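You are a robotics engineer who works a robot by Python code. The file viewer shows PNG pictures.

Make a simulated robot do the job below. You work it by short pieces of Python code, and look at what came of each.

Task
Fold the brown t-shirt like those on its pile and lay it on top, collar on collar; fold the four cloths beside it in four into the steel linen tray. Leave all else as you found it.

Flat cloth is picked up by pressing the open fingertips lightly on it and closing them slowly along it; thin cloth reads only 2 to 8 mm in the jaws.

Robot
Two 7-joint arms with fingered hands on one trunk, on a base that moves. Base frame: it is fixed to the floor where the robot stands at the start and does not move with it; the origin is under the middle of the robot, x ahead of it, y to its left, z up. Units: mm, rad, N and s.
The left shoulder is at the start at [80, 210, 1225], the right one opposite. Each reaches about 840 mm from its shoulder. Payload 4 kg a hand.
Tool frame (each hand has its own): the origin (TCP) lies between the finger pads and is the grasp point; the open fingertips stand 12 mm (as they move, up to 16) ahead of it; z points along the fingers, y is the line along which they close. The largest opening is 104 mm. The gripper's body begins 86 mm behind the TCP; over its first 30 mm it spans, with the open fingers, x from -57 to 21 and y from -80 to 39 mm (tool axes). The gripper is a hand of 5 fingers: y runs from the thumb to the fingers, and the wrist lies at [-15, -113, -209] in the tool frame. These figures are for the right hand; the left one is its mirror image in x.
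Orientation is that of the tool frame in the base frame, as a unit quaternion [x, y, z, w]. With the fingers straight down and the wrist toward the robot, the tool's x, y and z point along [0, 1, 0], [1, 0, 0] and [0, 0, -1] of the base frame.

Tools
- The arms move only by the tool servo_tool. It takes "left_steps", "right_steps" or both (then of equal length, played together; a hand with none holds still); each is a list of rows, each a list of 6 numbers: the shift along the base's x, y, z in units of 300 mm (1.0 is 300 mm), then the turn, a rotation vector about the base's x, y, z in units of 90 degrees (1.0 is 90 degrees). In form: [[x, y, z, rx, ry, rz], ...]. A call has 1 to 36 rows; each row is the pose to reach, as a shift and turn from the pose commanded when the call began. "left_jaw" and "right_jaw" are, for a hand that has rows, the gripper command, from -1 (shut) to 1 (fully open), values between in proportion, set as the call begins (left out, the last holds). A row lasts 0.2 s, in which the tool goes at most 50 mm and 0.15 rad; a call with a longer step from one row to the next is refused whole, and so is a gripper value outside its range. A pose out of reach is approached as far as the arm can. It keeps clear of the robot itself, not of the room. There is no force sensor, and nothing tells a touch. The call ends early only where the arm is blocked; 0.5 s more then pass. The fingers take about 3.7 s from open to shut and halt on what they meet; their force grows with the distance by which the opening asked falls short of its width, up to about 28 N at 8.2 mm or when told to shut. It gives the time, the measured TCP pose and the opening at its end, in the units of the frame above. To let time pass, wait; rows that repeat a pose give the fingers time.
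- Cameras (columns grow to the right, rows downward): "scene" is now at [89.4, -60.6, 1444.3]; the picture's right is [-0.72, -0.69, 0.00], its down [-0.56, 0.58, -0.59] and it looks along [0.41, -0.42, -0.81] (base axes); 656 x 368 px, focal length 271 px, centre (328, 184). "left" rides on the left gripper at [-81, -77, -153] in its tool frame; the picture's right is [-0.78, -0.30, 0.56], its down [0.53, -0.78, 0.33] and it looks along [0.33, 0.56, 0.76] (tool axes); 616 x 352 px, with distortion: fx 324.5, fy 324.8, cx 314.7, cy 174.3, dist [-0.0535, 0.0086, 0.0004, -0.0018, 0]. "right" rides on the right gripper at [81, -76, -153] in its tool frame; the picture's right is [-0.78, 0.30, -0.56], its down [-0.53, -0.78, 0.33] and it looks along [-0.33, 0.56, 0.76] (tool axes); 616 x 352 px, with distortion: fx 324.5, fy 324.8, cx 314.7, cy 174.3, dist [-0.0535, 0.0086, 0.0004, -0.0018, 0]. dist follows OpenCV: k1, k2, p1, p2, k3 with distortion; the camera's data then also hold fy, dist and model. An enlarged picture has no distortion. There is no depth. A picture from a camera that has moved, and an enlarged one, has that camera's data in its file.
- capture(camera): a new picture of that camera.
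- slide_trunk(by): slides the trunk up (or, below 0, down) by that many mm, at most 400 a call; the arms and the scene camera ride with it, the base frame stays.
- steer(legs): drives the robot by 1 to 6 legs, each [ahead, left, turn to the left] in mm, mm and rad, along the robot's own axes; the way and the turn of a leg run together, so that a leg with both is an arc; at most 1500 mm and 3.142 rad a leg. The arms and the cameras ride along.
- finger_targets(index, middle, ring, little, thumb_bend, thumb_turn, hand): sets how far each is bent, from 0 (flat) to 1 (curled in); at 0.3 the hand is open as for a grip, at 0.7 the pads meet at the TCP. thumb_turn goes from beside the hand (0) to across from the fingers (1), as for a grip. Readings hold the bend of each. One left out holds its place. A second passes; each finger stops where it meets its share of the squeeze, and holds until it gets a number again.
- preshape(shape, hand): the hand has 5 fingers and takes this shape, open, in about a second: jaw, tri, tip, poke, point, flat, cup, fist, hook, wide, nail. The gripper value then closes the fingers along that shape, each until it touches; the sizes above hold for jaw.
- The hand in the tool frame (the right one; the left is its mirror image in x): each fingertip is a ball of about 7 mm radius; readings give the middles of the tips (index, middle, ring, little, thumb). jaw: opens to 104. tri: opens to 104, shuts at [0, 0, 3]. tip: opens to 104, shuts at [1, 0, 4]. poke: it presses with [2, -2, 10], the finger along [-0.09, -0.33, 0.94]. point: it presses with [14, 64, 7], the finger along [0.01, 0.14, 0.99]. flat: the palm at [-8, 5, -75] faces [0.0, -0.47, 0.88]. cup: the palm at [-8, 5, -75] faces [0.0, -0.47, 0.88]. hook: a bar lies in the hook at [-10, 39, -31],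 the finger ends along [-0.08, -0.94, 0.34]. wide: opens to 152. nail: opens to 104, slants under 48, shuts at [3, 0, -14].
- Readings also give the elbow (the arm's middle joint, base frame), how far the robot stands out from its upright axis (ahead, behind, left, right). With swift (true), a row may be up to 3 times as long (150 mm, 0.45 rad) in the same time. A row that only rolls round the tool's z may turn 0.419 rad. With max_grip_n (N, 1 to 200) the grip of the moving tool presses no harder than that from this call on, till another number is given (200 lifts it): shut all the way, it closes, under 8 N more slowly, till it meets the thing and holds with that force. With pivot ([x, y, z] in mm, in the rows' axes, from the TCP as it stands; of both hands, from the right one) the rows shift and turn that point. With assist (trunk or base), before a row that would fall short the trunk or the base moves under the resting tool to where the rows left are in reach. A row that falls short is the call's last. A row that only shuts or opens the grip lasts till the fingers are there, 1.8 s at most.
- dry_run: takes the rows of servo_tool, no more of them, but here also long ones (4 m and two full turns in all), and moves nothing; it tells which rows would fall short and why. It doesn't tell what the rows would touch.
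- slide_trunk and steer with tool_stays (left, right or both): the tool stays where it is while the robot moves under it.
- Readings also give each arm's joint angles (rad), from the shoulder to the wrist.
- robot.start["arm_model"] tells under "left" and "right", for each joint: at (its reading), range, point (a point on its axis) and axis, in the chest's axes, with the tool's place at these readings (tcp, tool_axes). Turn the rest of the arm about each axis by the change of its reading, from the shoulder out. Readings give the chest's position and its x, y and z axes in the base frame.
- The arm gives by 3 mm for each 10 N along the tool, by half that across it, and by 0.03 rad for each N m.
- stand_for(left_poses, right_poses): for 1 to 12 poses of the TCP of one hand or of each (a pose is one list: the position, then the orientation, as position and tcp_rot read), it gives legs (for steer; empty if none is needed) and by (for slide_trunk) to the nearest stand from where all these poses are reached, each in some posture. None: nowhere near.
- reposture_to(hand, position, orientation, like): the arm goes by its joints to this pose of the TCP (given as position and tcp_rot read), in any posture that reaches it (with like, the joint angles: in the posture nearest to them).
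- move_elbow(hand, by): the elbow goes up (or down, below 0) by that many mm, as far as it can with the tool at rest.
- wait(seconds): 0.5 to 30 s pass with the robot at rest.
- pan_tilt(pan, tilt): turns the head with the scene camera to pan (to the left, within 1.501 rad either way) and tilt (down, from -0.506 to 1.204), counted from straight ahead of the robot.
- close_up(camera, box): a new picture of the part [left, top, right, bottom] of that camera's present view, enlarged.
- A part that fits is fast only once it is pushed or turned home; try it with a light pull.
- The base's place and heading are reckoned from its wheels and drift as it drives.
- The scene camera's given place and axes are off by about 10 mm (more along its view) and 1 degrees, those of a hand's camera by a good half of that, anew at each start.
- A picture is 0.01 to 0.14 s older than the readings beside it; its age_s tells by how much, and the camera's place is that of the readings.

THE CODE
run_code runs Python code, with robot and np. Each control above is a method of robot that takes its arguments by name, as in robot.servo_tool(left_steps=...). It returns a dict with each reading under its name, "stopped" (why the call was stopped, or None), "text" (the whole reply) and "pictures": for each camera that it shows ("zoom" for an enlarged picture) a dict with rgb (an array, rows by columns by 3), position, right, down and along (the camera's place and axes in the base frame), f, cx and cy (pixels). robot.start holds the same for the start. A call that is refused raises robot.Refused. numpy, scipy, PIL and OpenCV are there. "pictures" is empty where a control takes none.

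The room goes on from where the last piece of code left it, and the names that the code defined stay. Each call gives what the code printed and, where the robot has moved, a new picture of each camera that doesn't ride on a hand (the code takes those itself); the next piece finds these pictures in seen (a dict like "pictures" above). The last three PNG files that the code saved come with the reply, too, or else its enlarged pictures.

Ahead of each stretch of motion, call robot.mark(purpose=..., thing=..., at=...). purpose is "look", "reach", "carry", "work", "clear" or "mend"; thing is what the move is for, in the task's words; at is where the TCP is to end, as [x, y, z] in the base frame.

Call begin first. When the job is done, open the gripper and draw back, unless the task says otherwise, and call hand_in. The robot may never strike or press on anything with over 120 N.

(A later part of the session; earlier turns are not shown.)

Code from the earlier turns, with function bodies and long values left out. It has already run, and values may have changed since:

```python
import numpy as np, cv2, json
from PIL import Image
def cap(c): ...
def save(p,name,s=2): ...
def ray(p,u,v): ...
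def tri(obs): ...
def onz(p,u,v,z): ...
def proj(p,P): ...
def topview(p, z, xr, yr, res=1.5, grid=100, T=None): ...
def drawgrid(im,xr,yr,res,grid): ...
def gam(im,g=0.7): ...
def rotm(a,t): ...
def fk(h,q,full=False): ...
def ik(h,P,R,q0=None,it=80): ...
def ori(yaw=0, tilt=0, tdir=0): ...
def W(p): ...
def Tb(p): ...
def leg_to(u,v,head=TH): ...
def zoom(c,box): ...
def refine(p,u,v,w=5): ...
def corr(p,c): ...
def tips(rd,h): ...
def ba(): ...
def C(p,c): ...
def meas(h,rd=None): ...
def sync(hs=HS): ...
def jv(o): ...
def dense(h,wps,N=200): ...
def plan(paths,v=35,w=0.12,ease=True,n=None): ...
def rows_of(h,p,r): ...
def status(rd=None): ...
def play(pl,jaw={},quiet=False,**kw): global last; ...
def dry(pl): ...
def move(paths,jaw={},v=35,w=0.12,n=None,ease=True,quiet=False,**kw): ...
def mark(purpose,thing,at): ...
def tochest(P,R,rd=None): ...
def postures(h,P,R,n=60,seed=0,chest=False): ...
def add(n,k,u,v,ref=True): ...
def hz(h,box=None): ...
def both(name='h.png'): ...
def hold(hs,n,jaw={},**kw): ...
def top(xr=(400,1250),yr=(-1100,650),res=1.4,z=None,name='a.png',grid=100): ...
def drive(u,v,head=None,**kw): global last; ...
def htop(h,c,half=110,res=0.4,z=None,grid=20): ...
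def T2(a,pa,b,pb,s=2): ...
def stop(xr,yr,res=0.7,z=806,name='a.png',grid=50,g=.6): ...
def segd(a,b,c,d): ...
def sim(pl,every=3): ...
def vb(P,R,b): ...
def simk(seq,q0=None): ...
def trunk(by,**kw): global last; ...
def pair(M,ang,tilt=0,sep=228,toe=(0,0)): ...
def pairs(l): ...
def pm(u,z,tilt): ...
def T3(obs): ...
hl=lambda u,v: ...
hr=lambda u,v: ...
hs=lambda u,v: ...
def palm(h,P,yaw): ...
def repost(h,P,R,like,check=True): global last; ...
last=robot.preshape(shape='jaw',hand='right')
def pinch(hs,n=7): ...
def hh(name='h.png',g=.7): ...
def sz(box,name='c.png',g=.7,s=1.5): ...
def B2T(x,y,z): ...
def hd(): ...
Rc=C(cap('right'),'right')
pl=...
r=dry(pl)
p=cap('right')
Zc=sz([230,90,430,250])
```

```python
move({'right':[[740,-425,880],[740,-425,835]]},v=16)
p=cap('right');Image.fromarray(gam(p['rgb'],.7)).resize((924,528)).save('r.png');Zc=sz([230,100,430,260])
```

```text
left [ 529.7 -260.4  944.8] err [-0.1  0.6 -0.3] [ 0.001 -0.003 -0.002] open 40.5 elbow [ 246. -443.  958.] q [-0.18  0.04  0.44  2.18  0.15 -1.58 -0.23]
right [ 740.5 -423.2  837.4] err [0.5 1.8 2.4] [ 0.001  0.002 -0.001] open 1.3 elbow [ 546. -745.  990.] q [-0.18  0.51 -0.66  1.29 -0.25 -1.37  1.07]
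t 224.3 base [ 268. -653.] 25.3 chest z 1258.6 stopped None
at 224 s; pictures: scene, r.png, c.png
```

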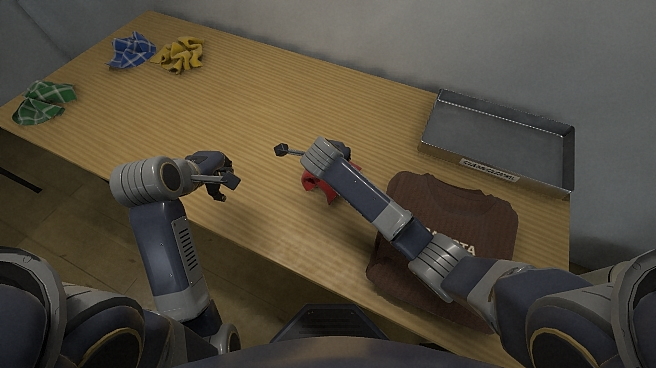

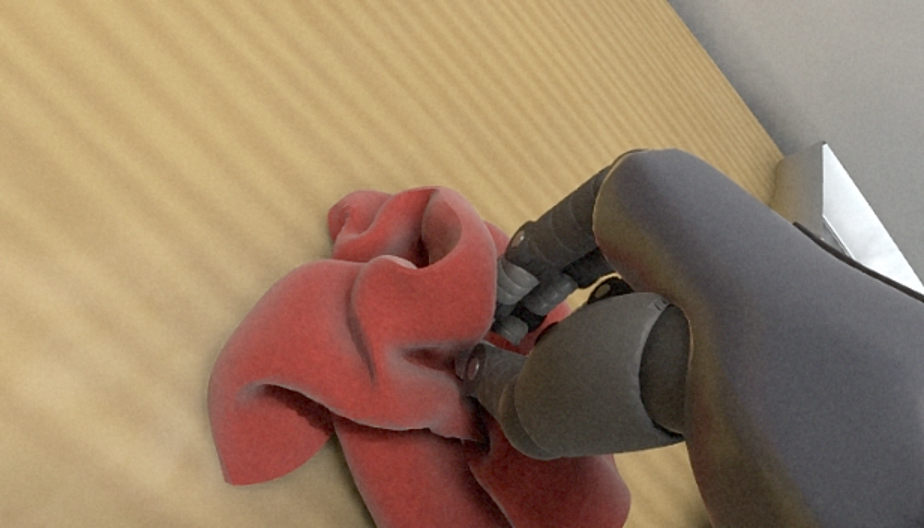

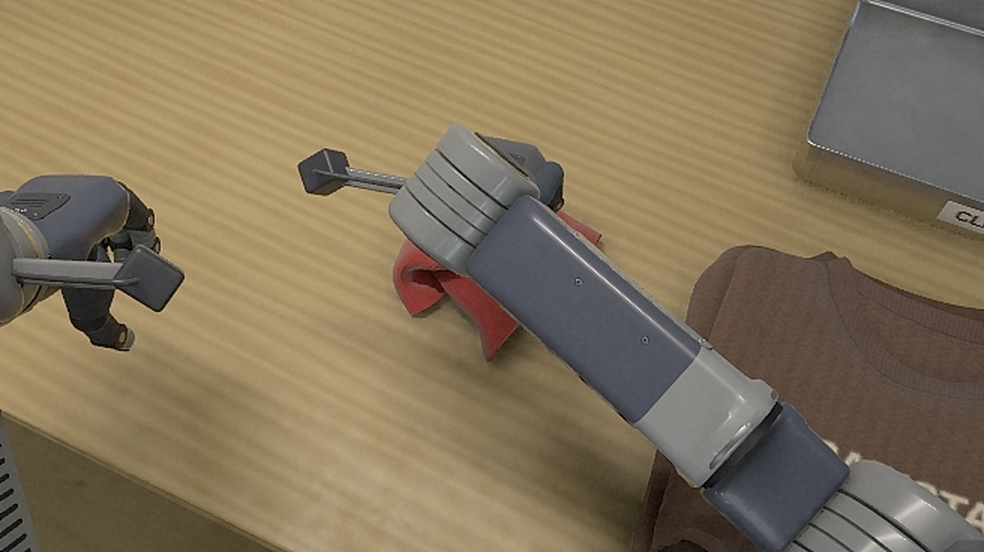

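```python
move({'right':[[740,-425,838],[740,-425,850],([735,-470,905],ori(12)),([720,-620,950],ori(15))]},v=22,jaw={'right':40},n=14,ease=False)
Zc=sz([280,130,390,215],s=2);Zs=stop((580,900),(-580,-250),z=810,res=0.4,g=.7,grid=25)
hh()
```

```text
left [ 529.9 -260.4  944.8] err [ 0.1  0.7 -0.3] [ 0.001 -0.003 -0.002] open 40.5 elbow [ 246. -443.  959.] q [-0.18  0.04  0.44  2.18  0.15 -1.58 -0.23]
right [ 719.4 -617.9  949.8] err [-0.6  2.1 -0.2] [ 0.002  0.004 -0.   ] open 39.1 elbow [ 453. -819.  959.] q [ 0.28  0.13 -0.55  2.13 -0.21 -1.65  0.39]
t 228.2 base [ 268. -653.] 25.3 chest z 1259.0 stopped None
at 228 s; pictures: scene, c.png, a.png, h.png
```

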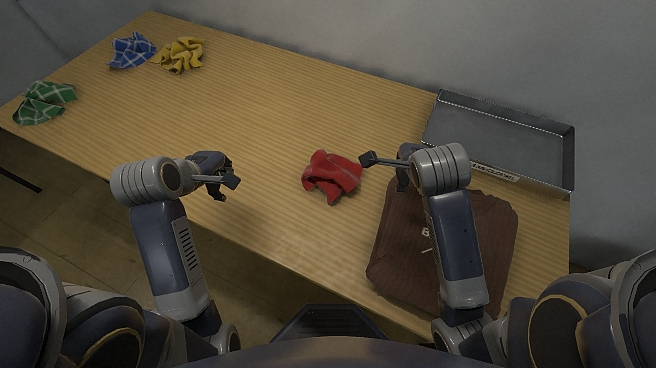

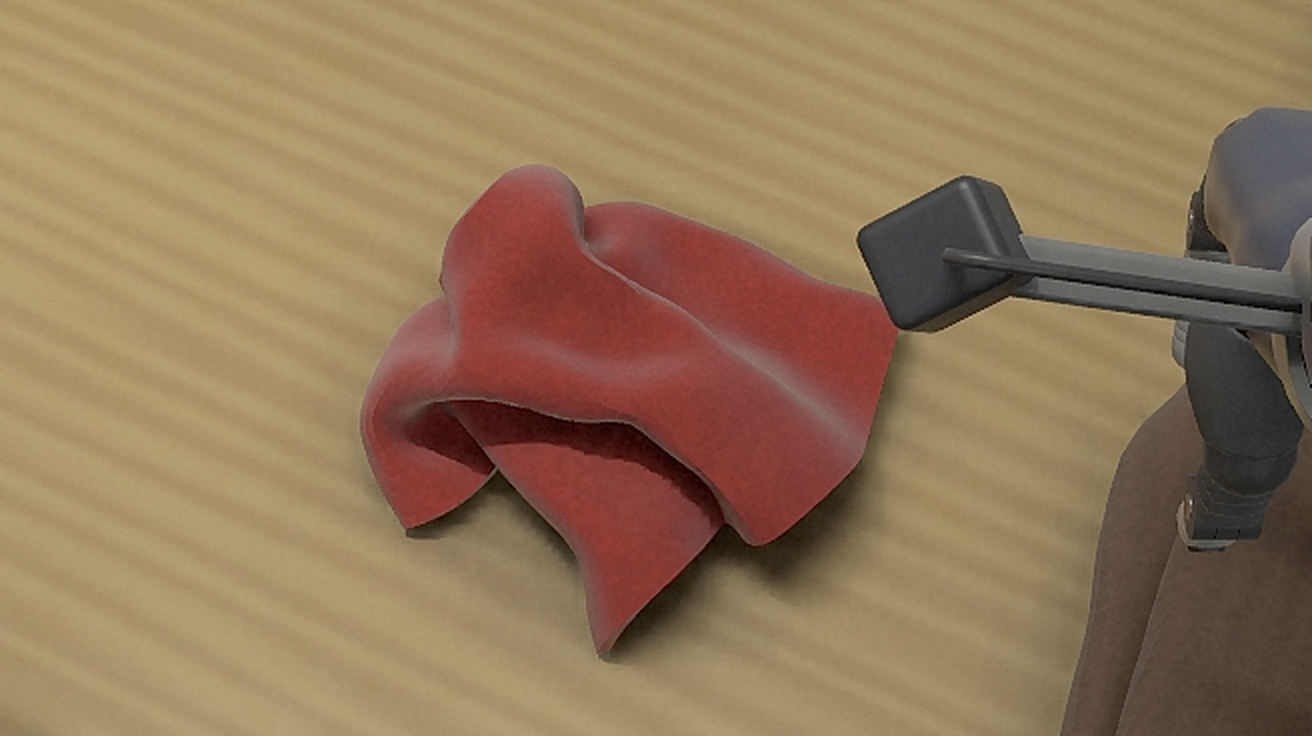

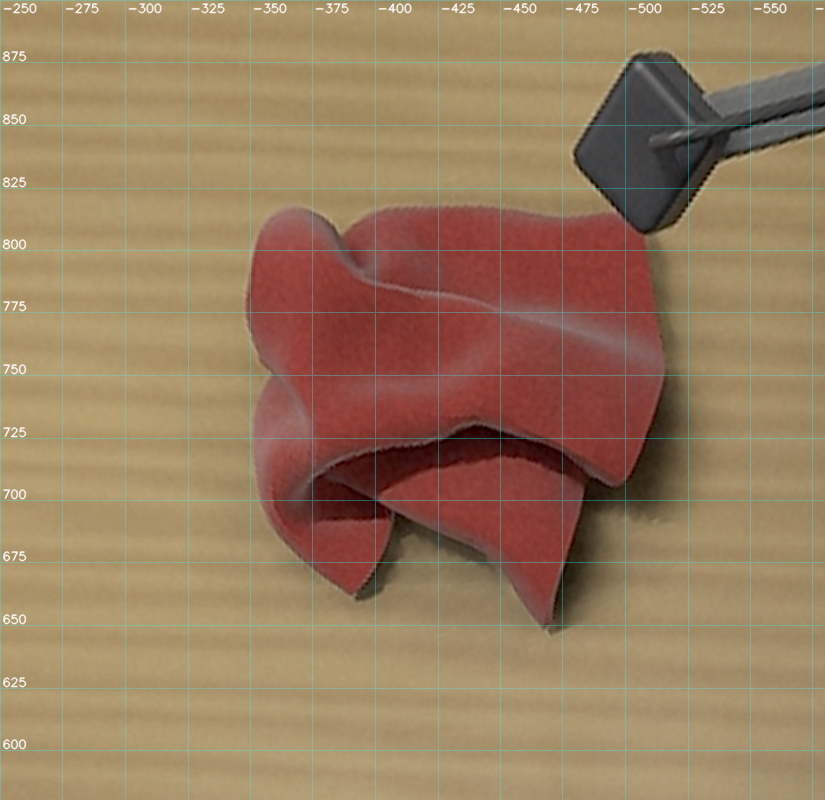

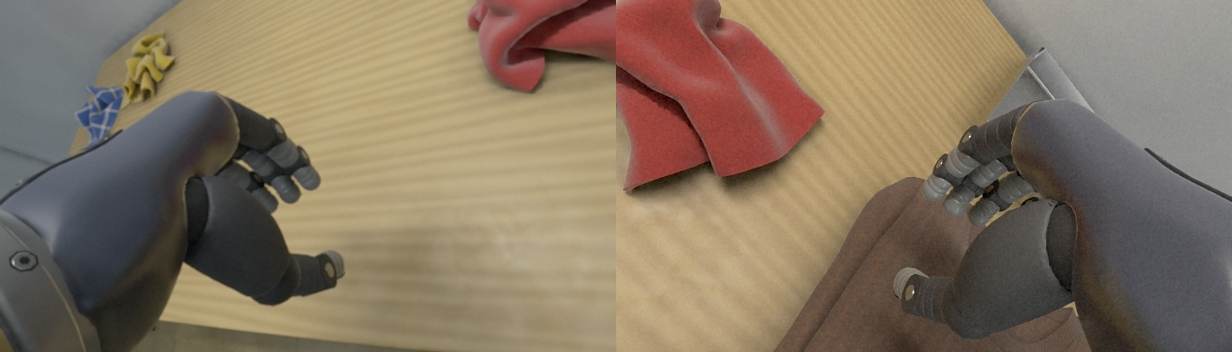

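```python
mark('mend','red cloth: take one end of its fold',[683,-378,814])
drive(228,-330,0)
pl=plan({'right':[([680,-400,915],ori(-28)),([683,-378,885],ori(-46))]},v=30,w=0.13)
r=dry(pl);assert 'every row is in reach' in r['text']
Zs=stop((580,900),(-580,-250),z=806,res=0.4,g=.7,grid=25)
play(pl,jaw={'right':36})
Image.fromarray(htop('right',(690,-380),half=90,res=0.3,z=806)).save('r.png')
p=cap('right');Image.fromarray(gam(p['rgb'],.7)).resize((924,528)).save('b.png')
```

```text
left [635.6 -94.8 944.4] err [ 0.4  0.6 -0.3] [-0.001 -0.002 -0.002] open 40.5 elbow [ 300. -138.  959.] q [-0.18  0.04  0.44  2.18  0.15 -1.58 -0.23]
right [ 651.9 -499.3  949.7] err [ 0.4  2.1 -0.2] [ 0.003  0.003 -0.   ] open 39.1 elbow [ 324. -566.  959.] q [ 0.28  0.13 -0.55  2.13 -0.21 -1.65  0.39]
t 230.9 base [ 227. -338.] -0.3 chest z 1259.0 stopped None
8 rows: every row is in reach
right fingertips at the last pose, as now bent (base frame): [[497.0, -638.0, 881.0], [481.0, -643.0, 881.0], [466.0, -650.0, 885.0], [452.0, -657.0, 897.0], [472.0, -587.0, 882.0]]
left [635.4 -95.2 944.7] err [ 0.2  0.2 -0. ] [ 0.001 -0.003 -0.002] open 40.5 elbow [ 300. -138.  959.] q [-0.18  0.04  0.44  2.18  0.15 -1.58 -0.23]
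right [ 683.4 -375.7  885.2] err [0.4 2.3 0.2] [-0.002 -0.001 -0.   ] open 35.7 elbow [ 426. -530.  984.] q [-0.27  0.47 -0.61  1.51 -0.41 -1.91  1.49]
t 232.7 base [ 227. -338.] -0.3 chest z 1259.0 stopped None
at 233 s; pictures: scene, a.png, r.png, b.png
```

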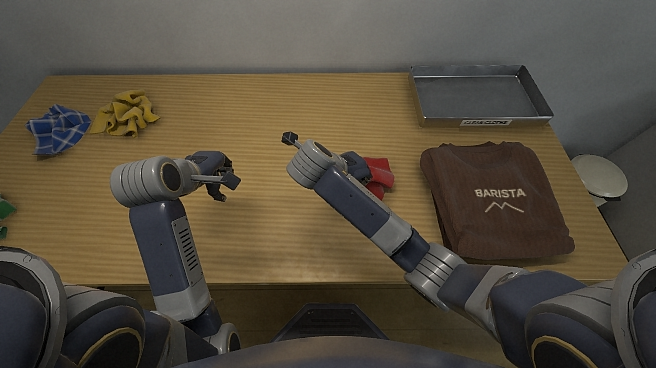

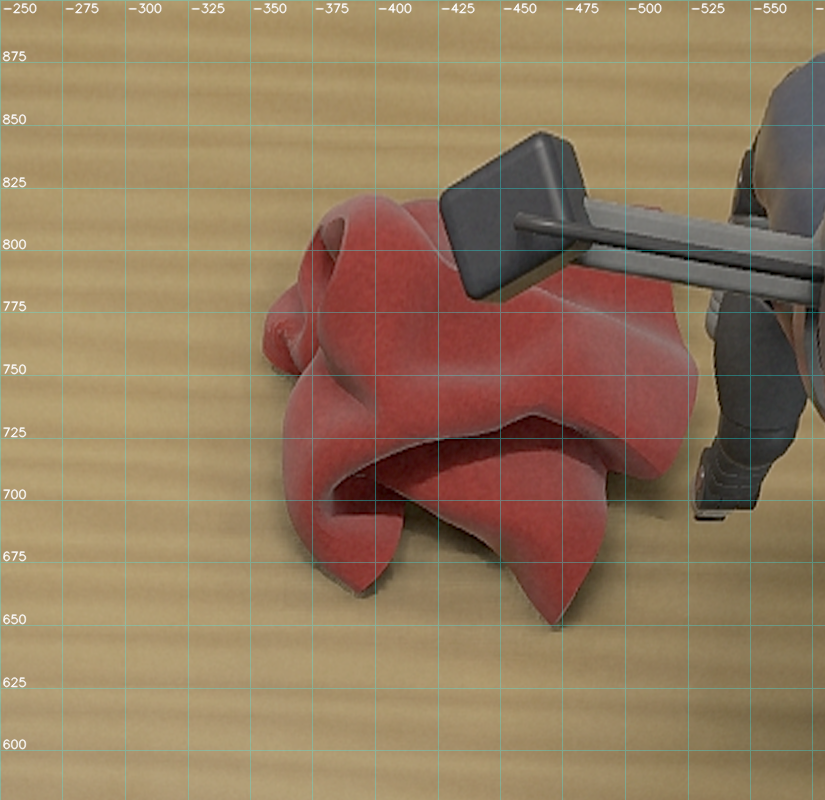

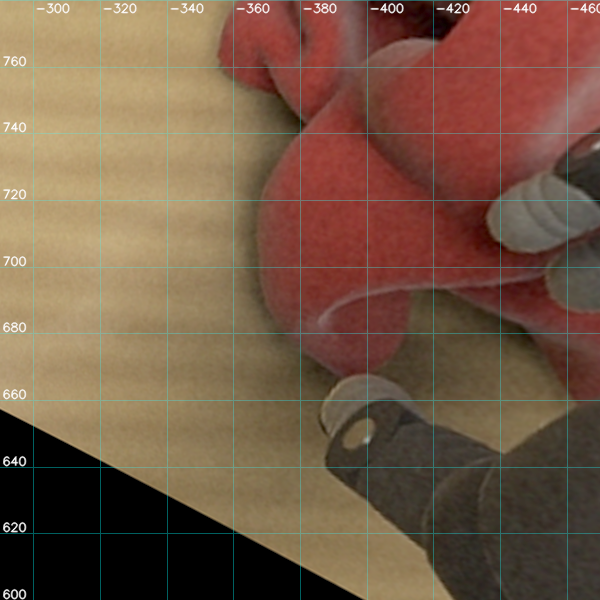

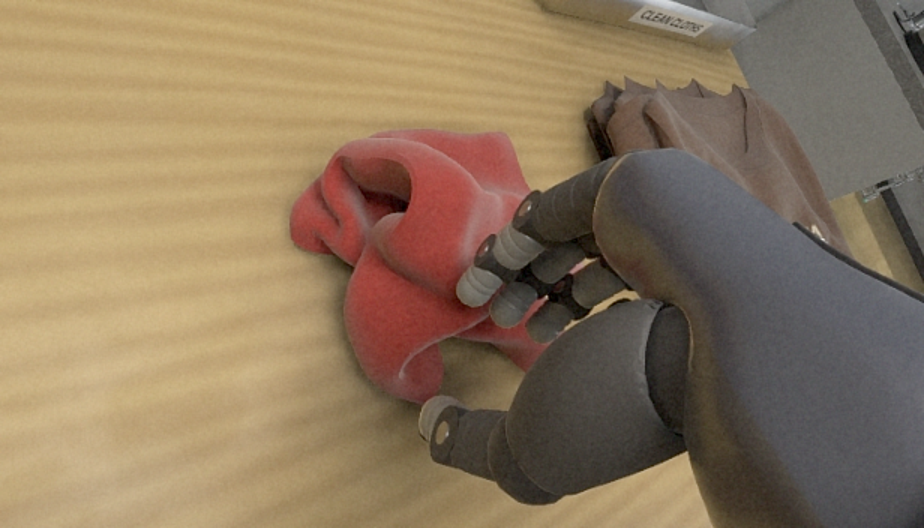

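```python
G=ori(-46,5,-46)
move({'right':[([676,-389,835],G),([676,-389,810],G)]},v=15,jaw={'right':27},quiet=True)
Image.fromarray(hz('right')).save('b.png')
pinch(['right'],6)
move({'right':[([660,-400,835],G),([590,-450,850],ori(-30,5,-30)),([505,-500,845],ori(-20,5,-20))]},v=25)
p=cap('right');Image.fromarray(gam(p['rgb'],.7)).resize((924,528)).save('r.png')
Zs=stop((450,900),(-620,-200),z=806,res=0.5,g=.7,grid=25)
```

```text
right tips [5.9, 17.5, 3.4] [-9.8, -7.5, -0.7] [-1.1, 15.5, -3.2]
left [635.3 -95.7 945. ] err [ 0.1 -0.3  0.3] [ 0.001 -0.003 -0.002] open 40.5 elbow [ 301. -137.  958.] q [-0.18  0.04  0.44  2.18  0.15 -1.58 -0.23]
right [ 504.8 -498.8  845.7] err [-0.2  1.2  0.7] [ 0.004  0.002 -0.003] open 0.0 elbow [ 100. -588. 1044.] q [-0.15 -0.71 -0.34  2.19 -0.8  -1.02  0.96]
t 239.5 base [ 227. -338.] -0.3 chest z 1258.8 stopped None
at 239 s; pictures: scene, b.png, r.png, a.png
```

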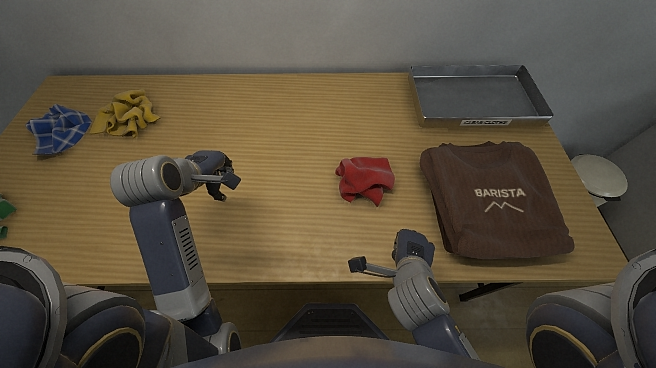

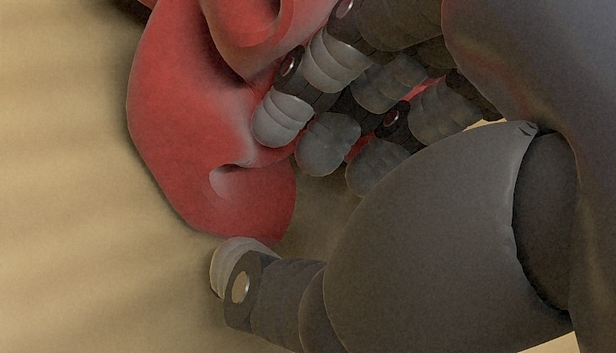

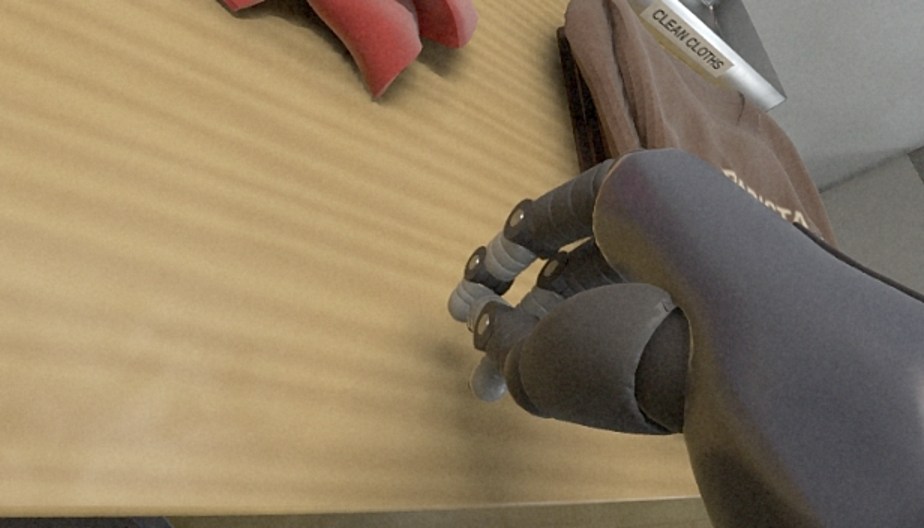

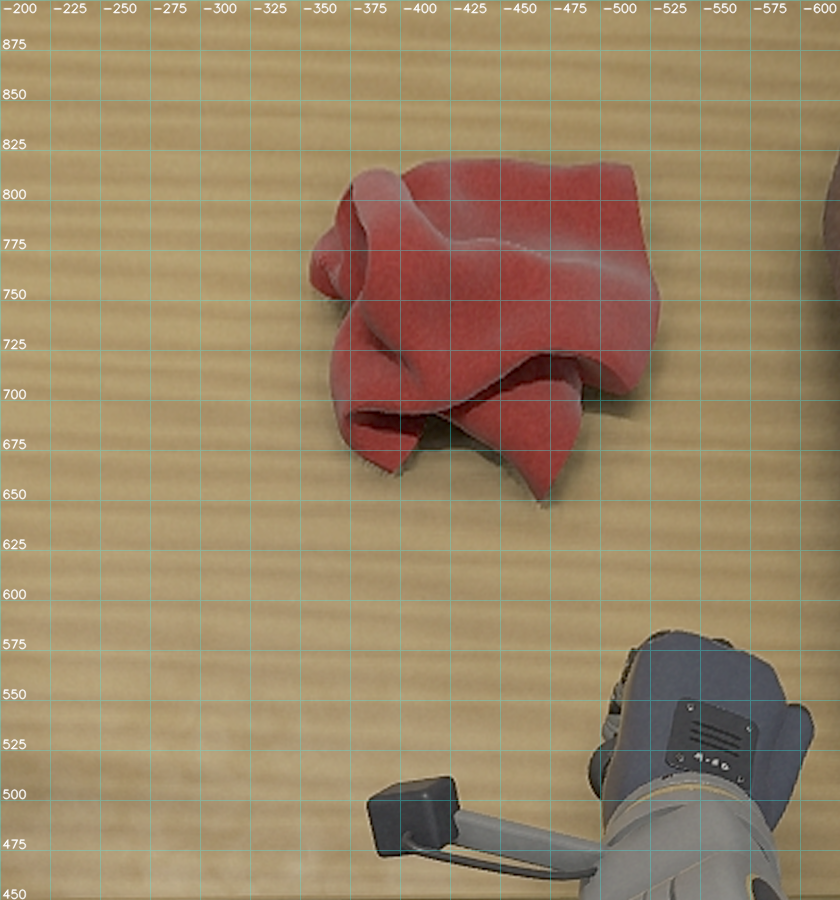

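```python
mark('mend','red cloth: take its open corner',[678,-466,813])
G=ori(8)
move({'right':[([590,-480,872],ori(-5)),([672,-467,855],G),([678,-467,832],G),([678,-467,812],G)]},v=20,jaw={'right':27},n=14)
Image.fromarray(hz('right')).save('b.png')
print(last['right_fingertips'])
```

```text
left [634.4 -95.4 944.9] err [-0.8 -0.   0.2] [ 0.001 -0.003 -0.003] open 40.5 elbow [ 300. -138.  959.] q [-0.18  0.04  0.44  2.17  0.15 -1.58 -0.23]
right [ 680.5 -464.7  821. ] err [2.5 2.3 9. ] [ 0.008 -0.018 -0.004] open 27.9 elbow [ 279. -555.  960.] q [-0.1  -0.03 -0.1   1.76 -0.04 -1.07  0.07]
t 242.7 base [ 227. -338.] -0.3 chest z 1259.2 stopped None
[[5.9, 18.4, 3.7], [-10.8, 18.5, 2.6], [-28.7, 20.9, -0.4], [-42.3, 22.8, -11.7], [0.6, -22.0, 2.9]]
at 243 s; pictures: scene, b.png
```

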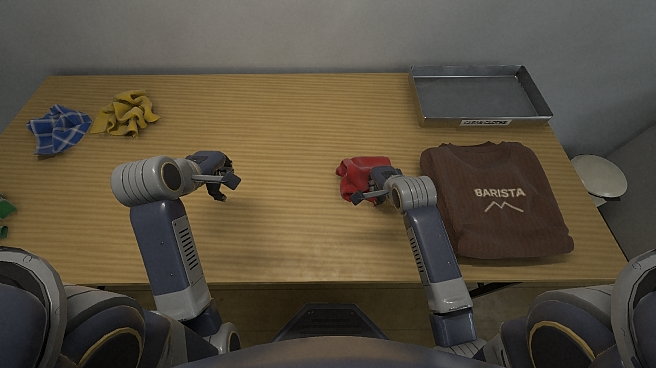

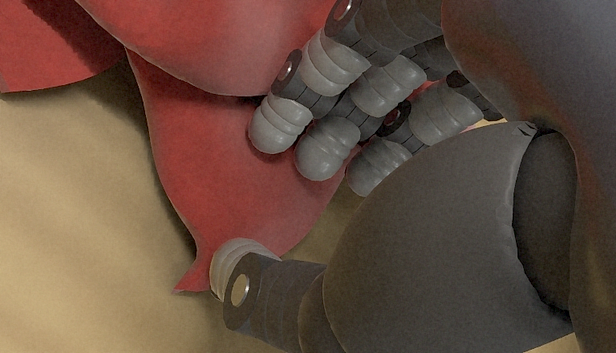

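```python
G=ori(8,10,8)
move({'right':[([678,-467,817],G)]},n=2)
pinch(['right'],7)
move({'right':[([668,-467,845],G)]},n=3)
print(last['right_fingertips'])
p=cap('right');Image.fromarray(gam(p['rgb'],.7)).resize((924,528)).save('r.png')
```

```text
left [635.  -95.6 945.1] err [-0.2 -0.2  0.4] [ 0.001 -0.003 -0.002] open 40.5 elbow [ 301. -137.  958.] q [-0.18  0.04  0.44  2.18  0.15 -1.58 -0.23]
right [ 678.4 -466.   820.4] err [0.4 1.  3.4] [ 0.005  0.    -0.003] open 28.8 elbow [ 241. -559.  966.] q [-0.1  -0.16 -0.1   1.8  -0.06 -0.82  0.08]
t 243.6 base [ 227. -338.] -0.3 chest z 1258.7 stopped None
right tips [5.8, 16.4, 4.6] [-10.9, 1.1, 4.5] [0.8, -1.9, 2.9]
left [635.4 -95.7 944.9] err [ 0.2 -0.4  0.2] [ 0.001 -0.003 -0.002] open 40.5 elbow [ 300. -138.  958.] q [-0.18  0.04  0.44  2.18  0.15 -1.58 -0.23]
right [ 667.7 -465.5  844.9] err [-0.3  1.5 -0.1] [ 0.004  0.007 -0.003] open 0.0 elbow [ 235. -560.  967.] q [-0.1  -0.18 -0.11  1.9  -0.07 -0.91  0.08]
t 246.7 base [ 227. -338.] -0.3 chest z 1258.8 stopped None
[[7.8, 14.0, 2.9], [-10.8, -6.7, -0.6], [-27.6, 2.9, -0.6], [-42.7, 5.1, -12.3], [0.2, 13.4, -3.5]]
at 247 s; pictures: scene, r.png
```

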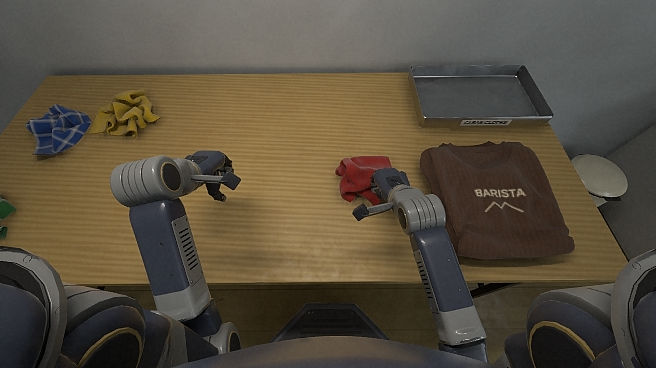

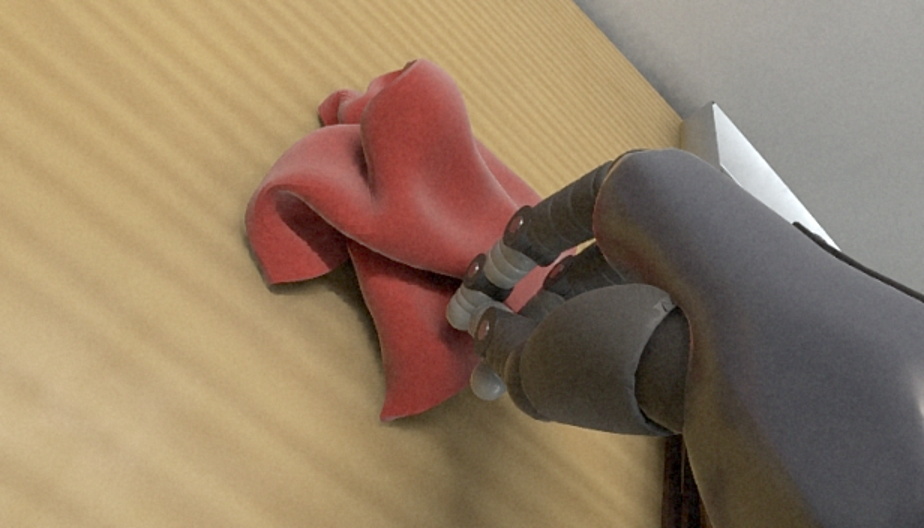

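```python
Rz=zoom('right',[140,20,360,290]);Image.fromarray(gam(Rz['rgb'],.7)).resize((1232,704)).save('r.png');Rz=C(Rz,'right')
Zc=sz([320,145,410,215],s=2)
Rc=C(cap('right'),'right')
for z in (801,806,812,820): print(z,[Tb(onz(Rc,u/1.5,v/1.5,z)).round(0) for u,v in((383,421),(268,286))],Tb(onz(Zs,*proj(Zs,W([648,-471,806])),z)).round(0),Tb(onz(Zs,*proj(Zs,W([663,-397,806])),z)).round(0))
```

```text
801 [array([ 649., -462.,  801.]), array([ 667., -396.,  801.])] [ 650. -472.  801.] [ 666. -397.  801.]
806 [array([ 647., -461.,  806.]), array([ 664., -396.,  806.])] [ 648. -471.  806.] [ 663. -397.  806.]
812 [array([ 644., -459.,  812.]), array([ 661., -396.,  812.])] [ 645. -470.  812.] [ 660. -396.  812.]
820 [array([ 640., -456.,  820.]), array([ 656., -397.,  820.])] [ 641. -468.  820.] [ 656. -396.  820.]
at 247 s; pictures: r.png, c.png
```

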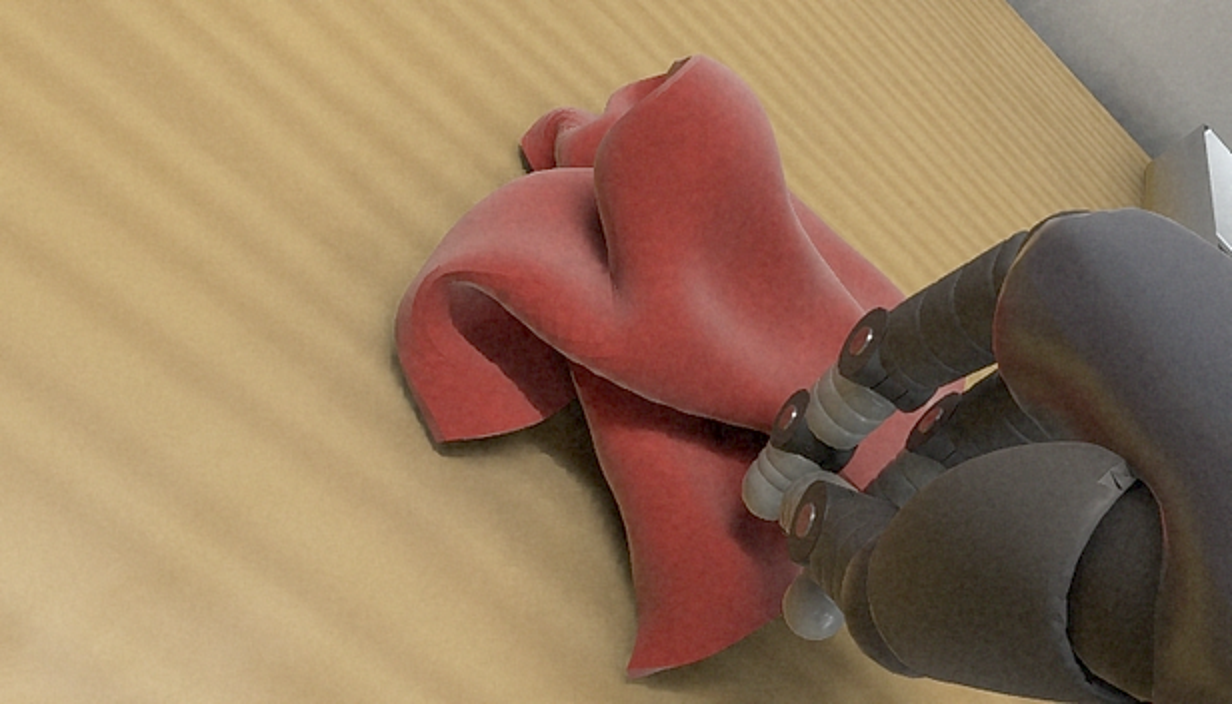

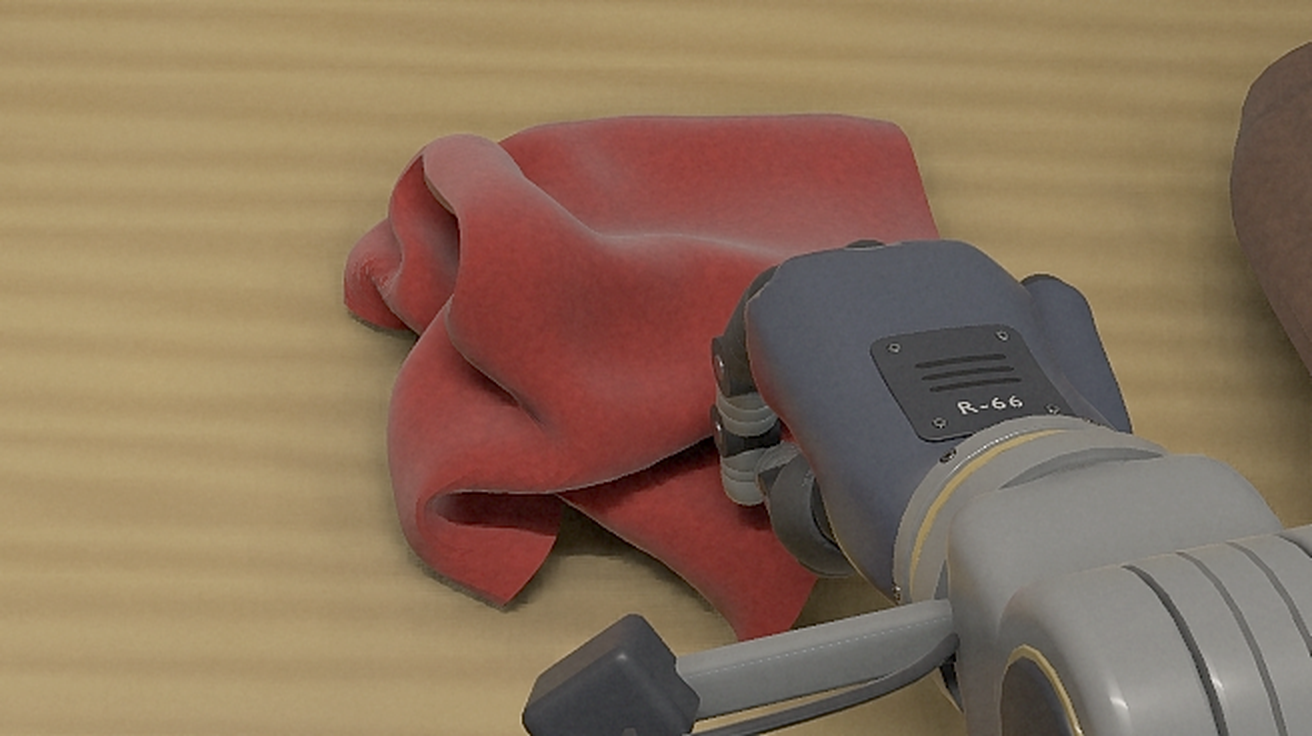

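```python
move({'right':[([660,-467,890],ori(30))]},v=25,jaw={'right':40},quiet=True)
last=robot.preshape(shape='tip',hand='right');print(last['right_fingertips'],last['right_opening'])
G=ori(85)
move({'right':[([672,-468,875],ori(70)),([673,-468,845],G)]},v=20,jaw={'right':42},n=12)
print(last['right_fingertips'],last['right_bend'])
p=cap('right');Image.fromarray(gam(p['rgb'],.7)).resize((924,528)).save('r.png');Zc=sz([310,130,440,230],s=1.5)
```

```text
[[0.0, 57.8, 1.2], [-8.8, -3.2, -45.5], [-24.8, -6.7, -52.9], [-36.7, -8.6, -57.3], [0.0, -57.4, 1.8]] 89.6
left [635.3 -95.8 944.9] err [ 0.1 -0.4  0.2] [ 0.001 -0.003 -0.002] open 40.5 elbow [ 300. -138.  958.] q [-0.18  0.04  0.44  2.18  0.15 -1.58 -0.23]
right [ 672.9 -466.4  844.6] err [-0.1  1.6 -0.4] [-0.004 -0.001 -0.004] open 42.6 elbow [ 388. -558.  970.] q [ 0.08  0.34 -0.01  1.45  0.65 -1.74 -1.43]
t 251.9 base [ 227. -338.] -0.3 chest z 1258.8 stopped None
[[-0.1, 26.4, 3.8], [-8.8, -4.2, -46.8], [-25.2, -7.0, -56.0], [-35.9, -8.7, -62.3], [0.6, -29.0, 3.2]] [0.54, 0.93, 0.95, 0.96, 0.53, 1.0]
at 252 s; pictures: scene, r.png, c.png
```

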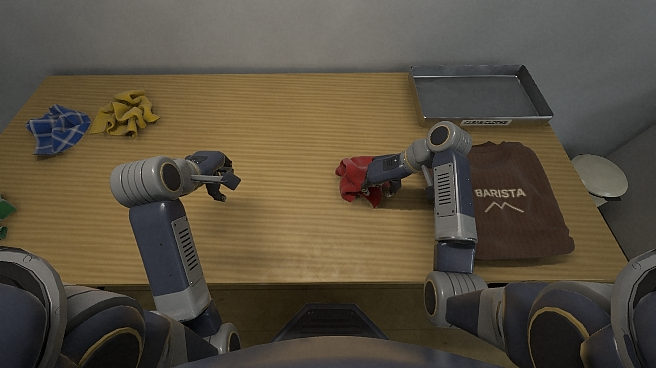

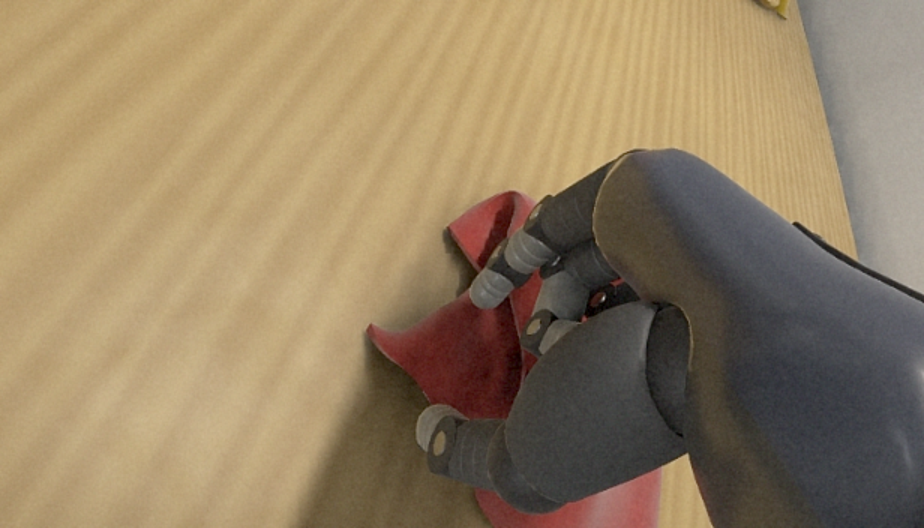

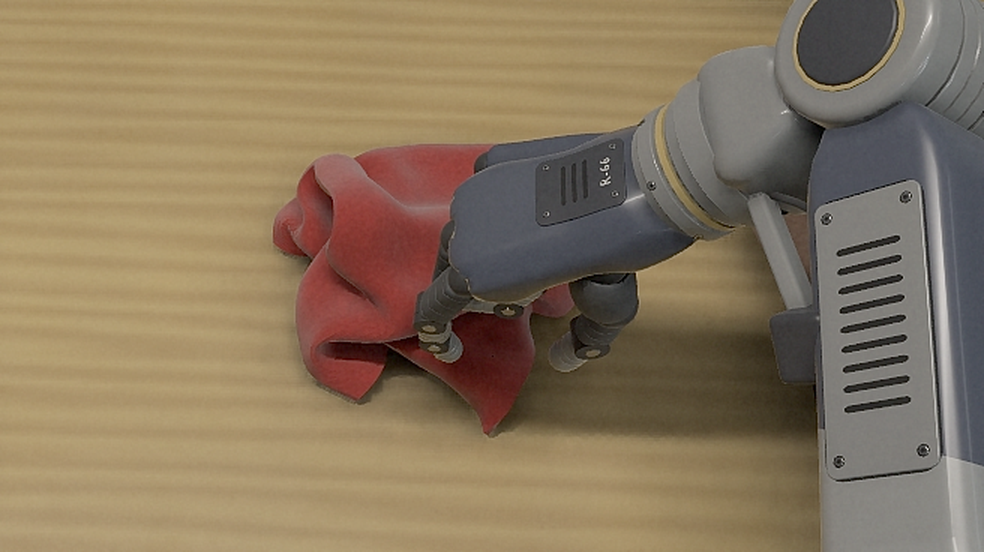

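```python
move({'right':[[678,-469,811.5]]},n=4)
Image.fromarray(hz('right')).save('b.png')
pinch(['right'],8)
move({'right':[[668,-469,845]]},n=3)
print(last['right_fingertips'])
p=cap('right');Image.fromarray(gam(p['rgb'],.7)).resize((924,528)).save('r.png');Zc=sz([310,130,440,230],s=1.5)
```

```text
left [634.6 -95.5 944.8] err [-0.6 -0.2  0.1] [ 0.001 -0.003 -0.002] open 40.5 elbow [ 300. -138.  959.] q [-0.18  0.04  0.44  2.18  0.15 -1.58 -0.23]
right [ 677.5 -466.8  815.1] err [-0.5  2.2  3.6] [ 0.004 -0.001 -0.   ] open 43.1 elbow [ 387. -558.  969.] q [ 0.09  0.34 -0.01  1.35  0.66 -1.66 -1.5 ]
t 253.2 base [ 227. -338.] -0.3 chest z 1259.0 stopped None
right tips [-0.1, 25.0, 3.9] [-8.8, -4.2, -46.8] [-0.2, -1.1, 3.7]
left [635.5 -95.8 944.9] err [ 0.4 -0.4  0.2] [ 0.001 -0.003 -0.002] open 40.5 elbow [ 300. -138.  958.] q [-0.18  0.04  0.44  2.18  0.15 -1.58 -0.23]
right [ 668.2 -467.8  844.7] err [ 0.2  1.2 -0.3] [-0.004 -0.001 -0.004] open 6.4 elbow [ 385. -558.  968.] q [ 0.09  0.33 -0.01  1.47  0.66 -1.74 -1.43]
t 256.8 base [ 227. -338.] -0.3 chest z 1258.8 stopped None
[[-0.2, 19.3, 3.1], [-8.6, -2.3, -54.1], [-25.3, -6.9, -63.0], [-35.9, -7.3, -68.7], [0.5, 4.1, 1.6]]
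at 257 s; pictures: scene, b.png, r.png, c.png
```

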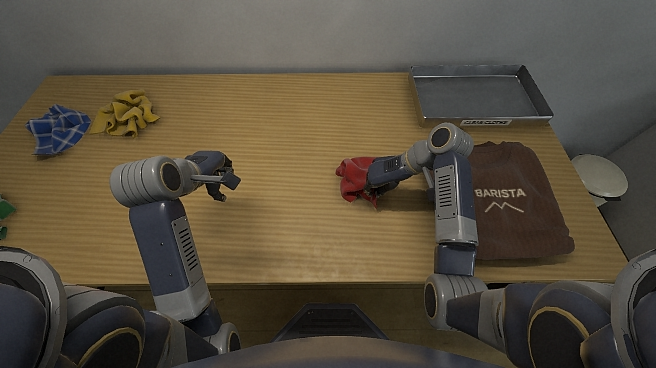

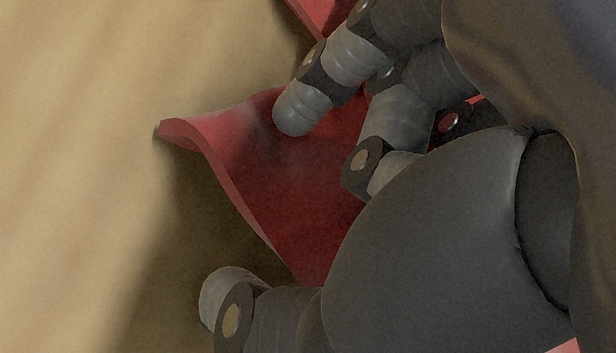

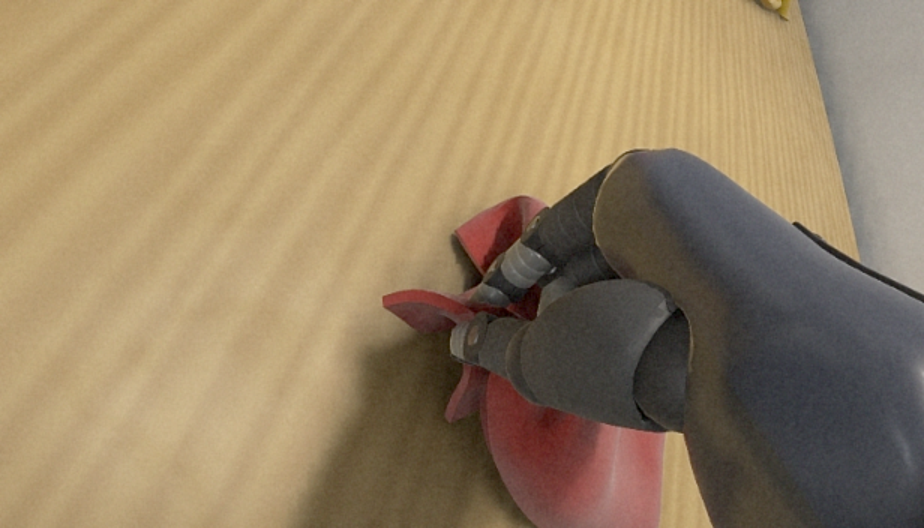

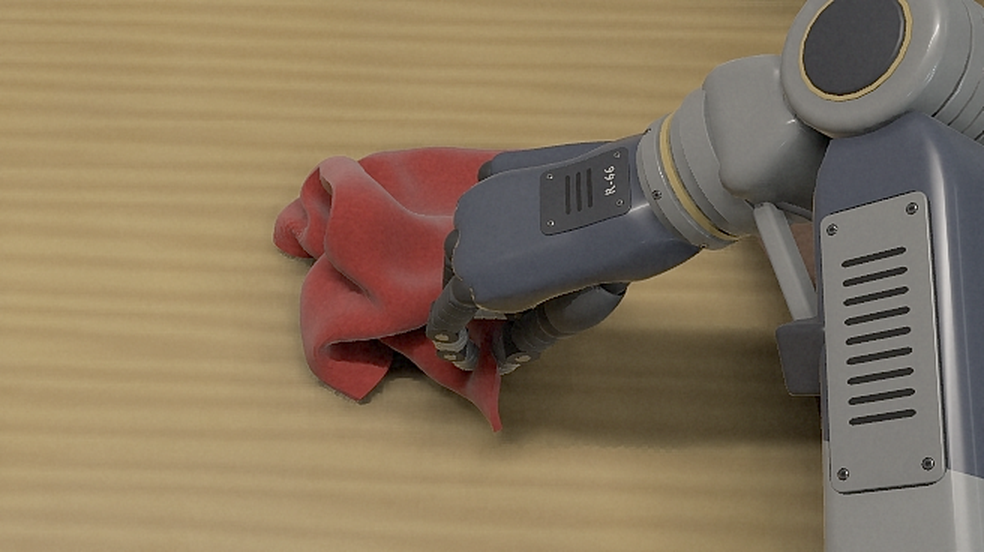

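```python
mark('mend','red cloth: lift it by the corner so it hangs open',[790,-430,1225])
pl=plan({'right':[([690,-465,930],ori(70,10,70)),([750,-450,1080],ori(35,35,35)),([800,-430,1225],ori(15,60,15))]},v=36,w=0.13)
r=dry(pl);sim(pl,4);assert 'every row is in reach' in r['text']
play(pl)
hh();Zc=sz([230,0,500,220],s=2)
```

```text
15 rows: every row is in reach
right fingertips at the last pose, as now bent (base frame): [[581.0, -709.0, 1240.0], [521.0, -710.0, 1250.0], [508.0, -724.0, 1250.0], [502.0, -734.0, 1253.0], [573.0, -708.0, 1227.0]]
0  l [635. -95. 945.] e0/0.00 elb[  72.  204. -300.] q4 2.17 q6 -1.59 | r [ 671. -468.  859.] e0/0.00 elb[ 159. -217. -289.] q4 1.49 q6 -1.76 | gap 297 4 2
4  l [635. -95. 945.] e0/0.00 elb[  72.  204. -300.] q4 2.17 q6 -1.59 | r [ 704. -462.  971.] e0/0.00 elb[ 163. -213. -288.] q4 1.76 q6 -1.68 | gap 284 4 2
8  l [635. -95. 945.] e0/0.00 elb[  72.  204. -300.] q4 2.17 q6 -1.59 | r [ 744. -452. 1064.] e0/0.00 elb[ 152. -204. -291.] q4 1.98 q6 -1.34 | gap 261 4 4
12  l [635. -95. 945.] e0/0.00 elb[  72.  204. -300.] q4 2.17 q6 -1.59 | r [ 787. -436. 1184.] e0/0.00 elb[ 167. -188. -286.] q4 2.09 q6 -0.93 | gap 224 4 4
14  l [635. -95. 945.] e0/0.00 elb[  72.  204. -300.] q4 2.17 q6 -1.59 | r [ 800. -430. 1225.] e0/0.00 elb[ 182. -175. -280.] q4 2.07 q6 -0.82 | gap 219 4 4
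left [635.6 -95.6 944.7] err [ 0.4 -0.2 -0. ] [ 0.001 -0.003 -0.002] open 40.5 elbow [ 300. -138.  958.] q [-0.18  0.04  0.44  2.18  0.15 -1.58 -0.23]
right [ 800.3 -428.3 1224.9] err [ 0.3  1.7 -0.1] [0.005 0.008 0.003] open 6.3 elbow [ 411. -513.  980.] q [-0.32  0.44  0.17  2.08  0.15 -0.84 -0.16]
t 260.3 base [ 227. -338.] -0.3 chest z 1258.9 stopped None
at 261 s; pictures: scene, h.png, c.png
```

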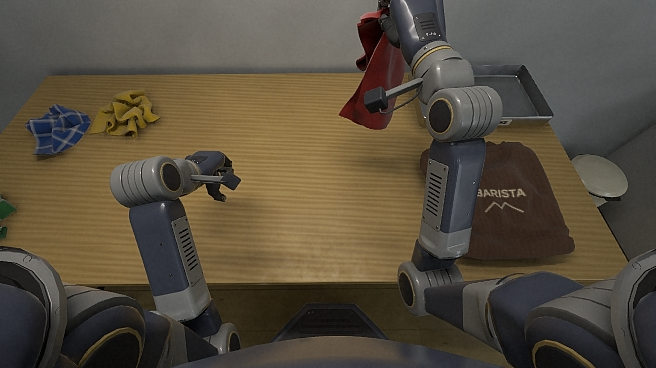

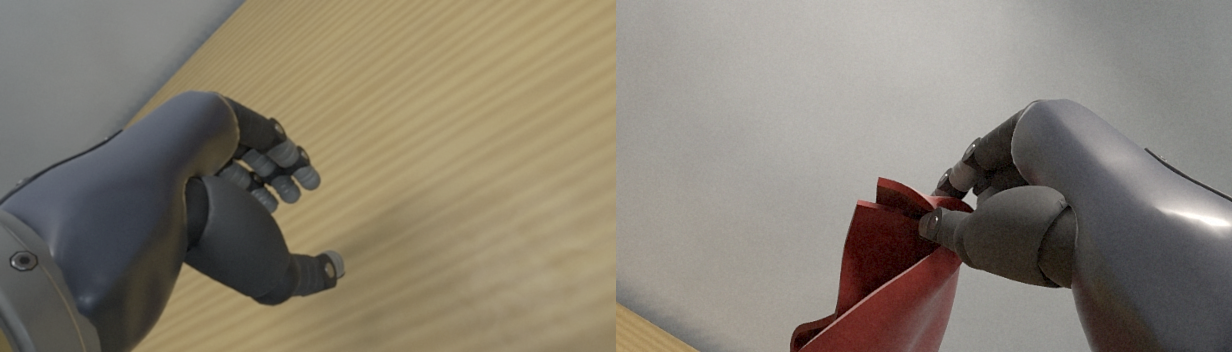

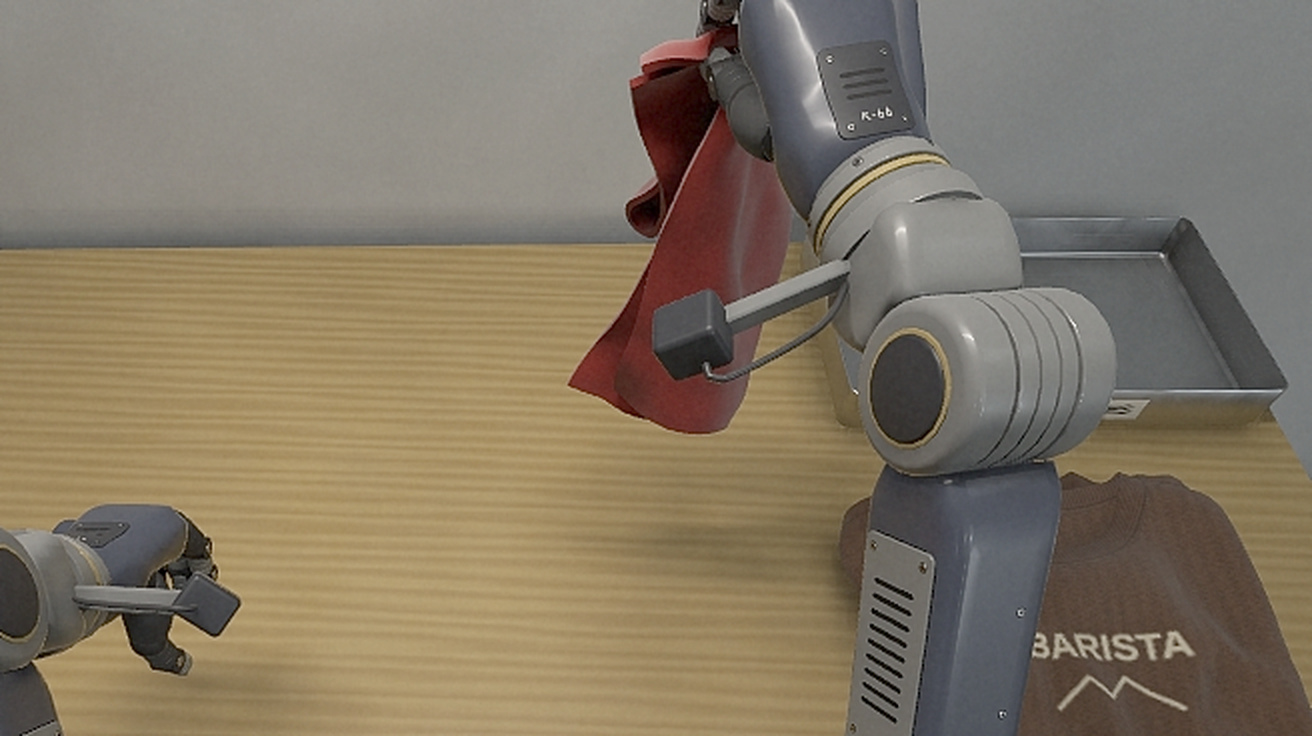

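```python
Rz=zoom('right',[130,160,400,352]);Image.fromarray(gam(Rz['rgb'],.6)).resize((1232,704)).save('r.png');Rz=C(Rz,'right')
Zc=sz([325,0,425,135],s=2,g=.6)
Rc=C(cap('right'),'right')
def hand_R(zdir,xhint):
    z=np.array(zdir,float);z/=np.linalg.norm(z);x=np.array(xhint,float);x-=z*(x@z);x/=np.linalg.norm(x)
    return np.stack([x,np.cross(z,x),z],1)
GH=hand_R([0.35,-0.85,-0.4],[0,0.4,-1]);print(GH.round(2))
pl=plan({'left':[([720,-150,1020],hand_R([0.2,-0.5,-0.85],[0,1,-0.5])),([770,-230,1110],GH)]},v=34,w=0.13);dry(pl);sim(pl,4)
```

```text
[[-0.02  0.94  0.35]
 [ 0.42  0.32 -0.85]
 [-0.91  0.13 -0.4 ]]
11 rows: every row is in reach
left fingertips at the last pose, as now bent (base frame): [[645.0, -520.0, 1117.0], [647.0, -513.0, 1102.0], [651.0, -504.0, 1089.0], [655.0, -487.0, 1081.0], [591.0, -513.0, 1105.0]]
0  l [ 644. -100.  951.] e0/0.00 elb[  83.  201. -300.] q4 2.16 q6 -1.60 | r [ 800. -430. 1225.] e0/0.00 elb[ 182. -173. -279.] q4 2.07 q6 -0.82 | gap 215 4 4
4  l [ 716. -146. 1015.] e0/0.00 elb[ 142.  191. -293.] q4 2.02 q6 -1.55 | r [ 800. -430. 1225.] e0/0.00 elb[ 182. -173. -279.] q4 2.07 q6 -0.82 | gap 204 4 4
8  l [ 762. -209. 1087.] e0/0.00 elb[ 154.  178. -289.] q4 1.96 q6 -1.33 | r [ 800. -430. 1225.] e0/0.00 elb[ 182. -173. -279.] q4 2.07 q6 -0.82 | gap 197 4 4
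10  l [ 770. -230. 1110.] e0/0.00 elb[ 149.  174. -290.] q4 1.96 q6 -1.21 | r [ 800. -430. 1225.] e0/0.00 elb[ 182. -173. -279.] q4 2.07 q6 -0.82 | gap 177 3 3
at 264 s; pictures: scene, r.png, c.png
```

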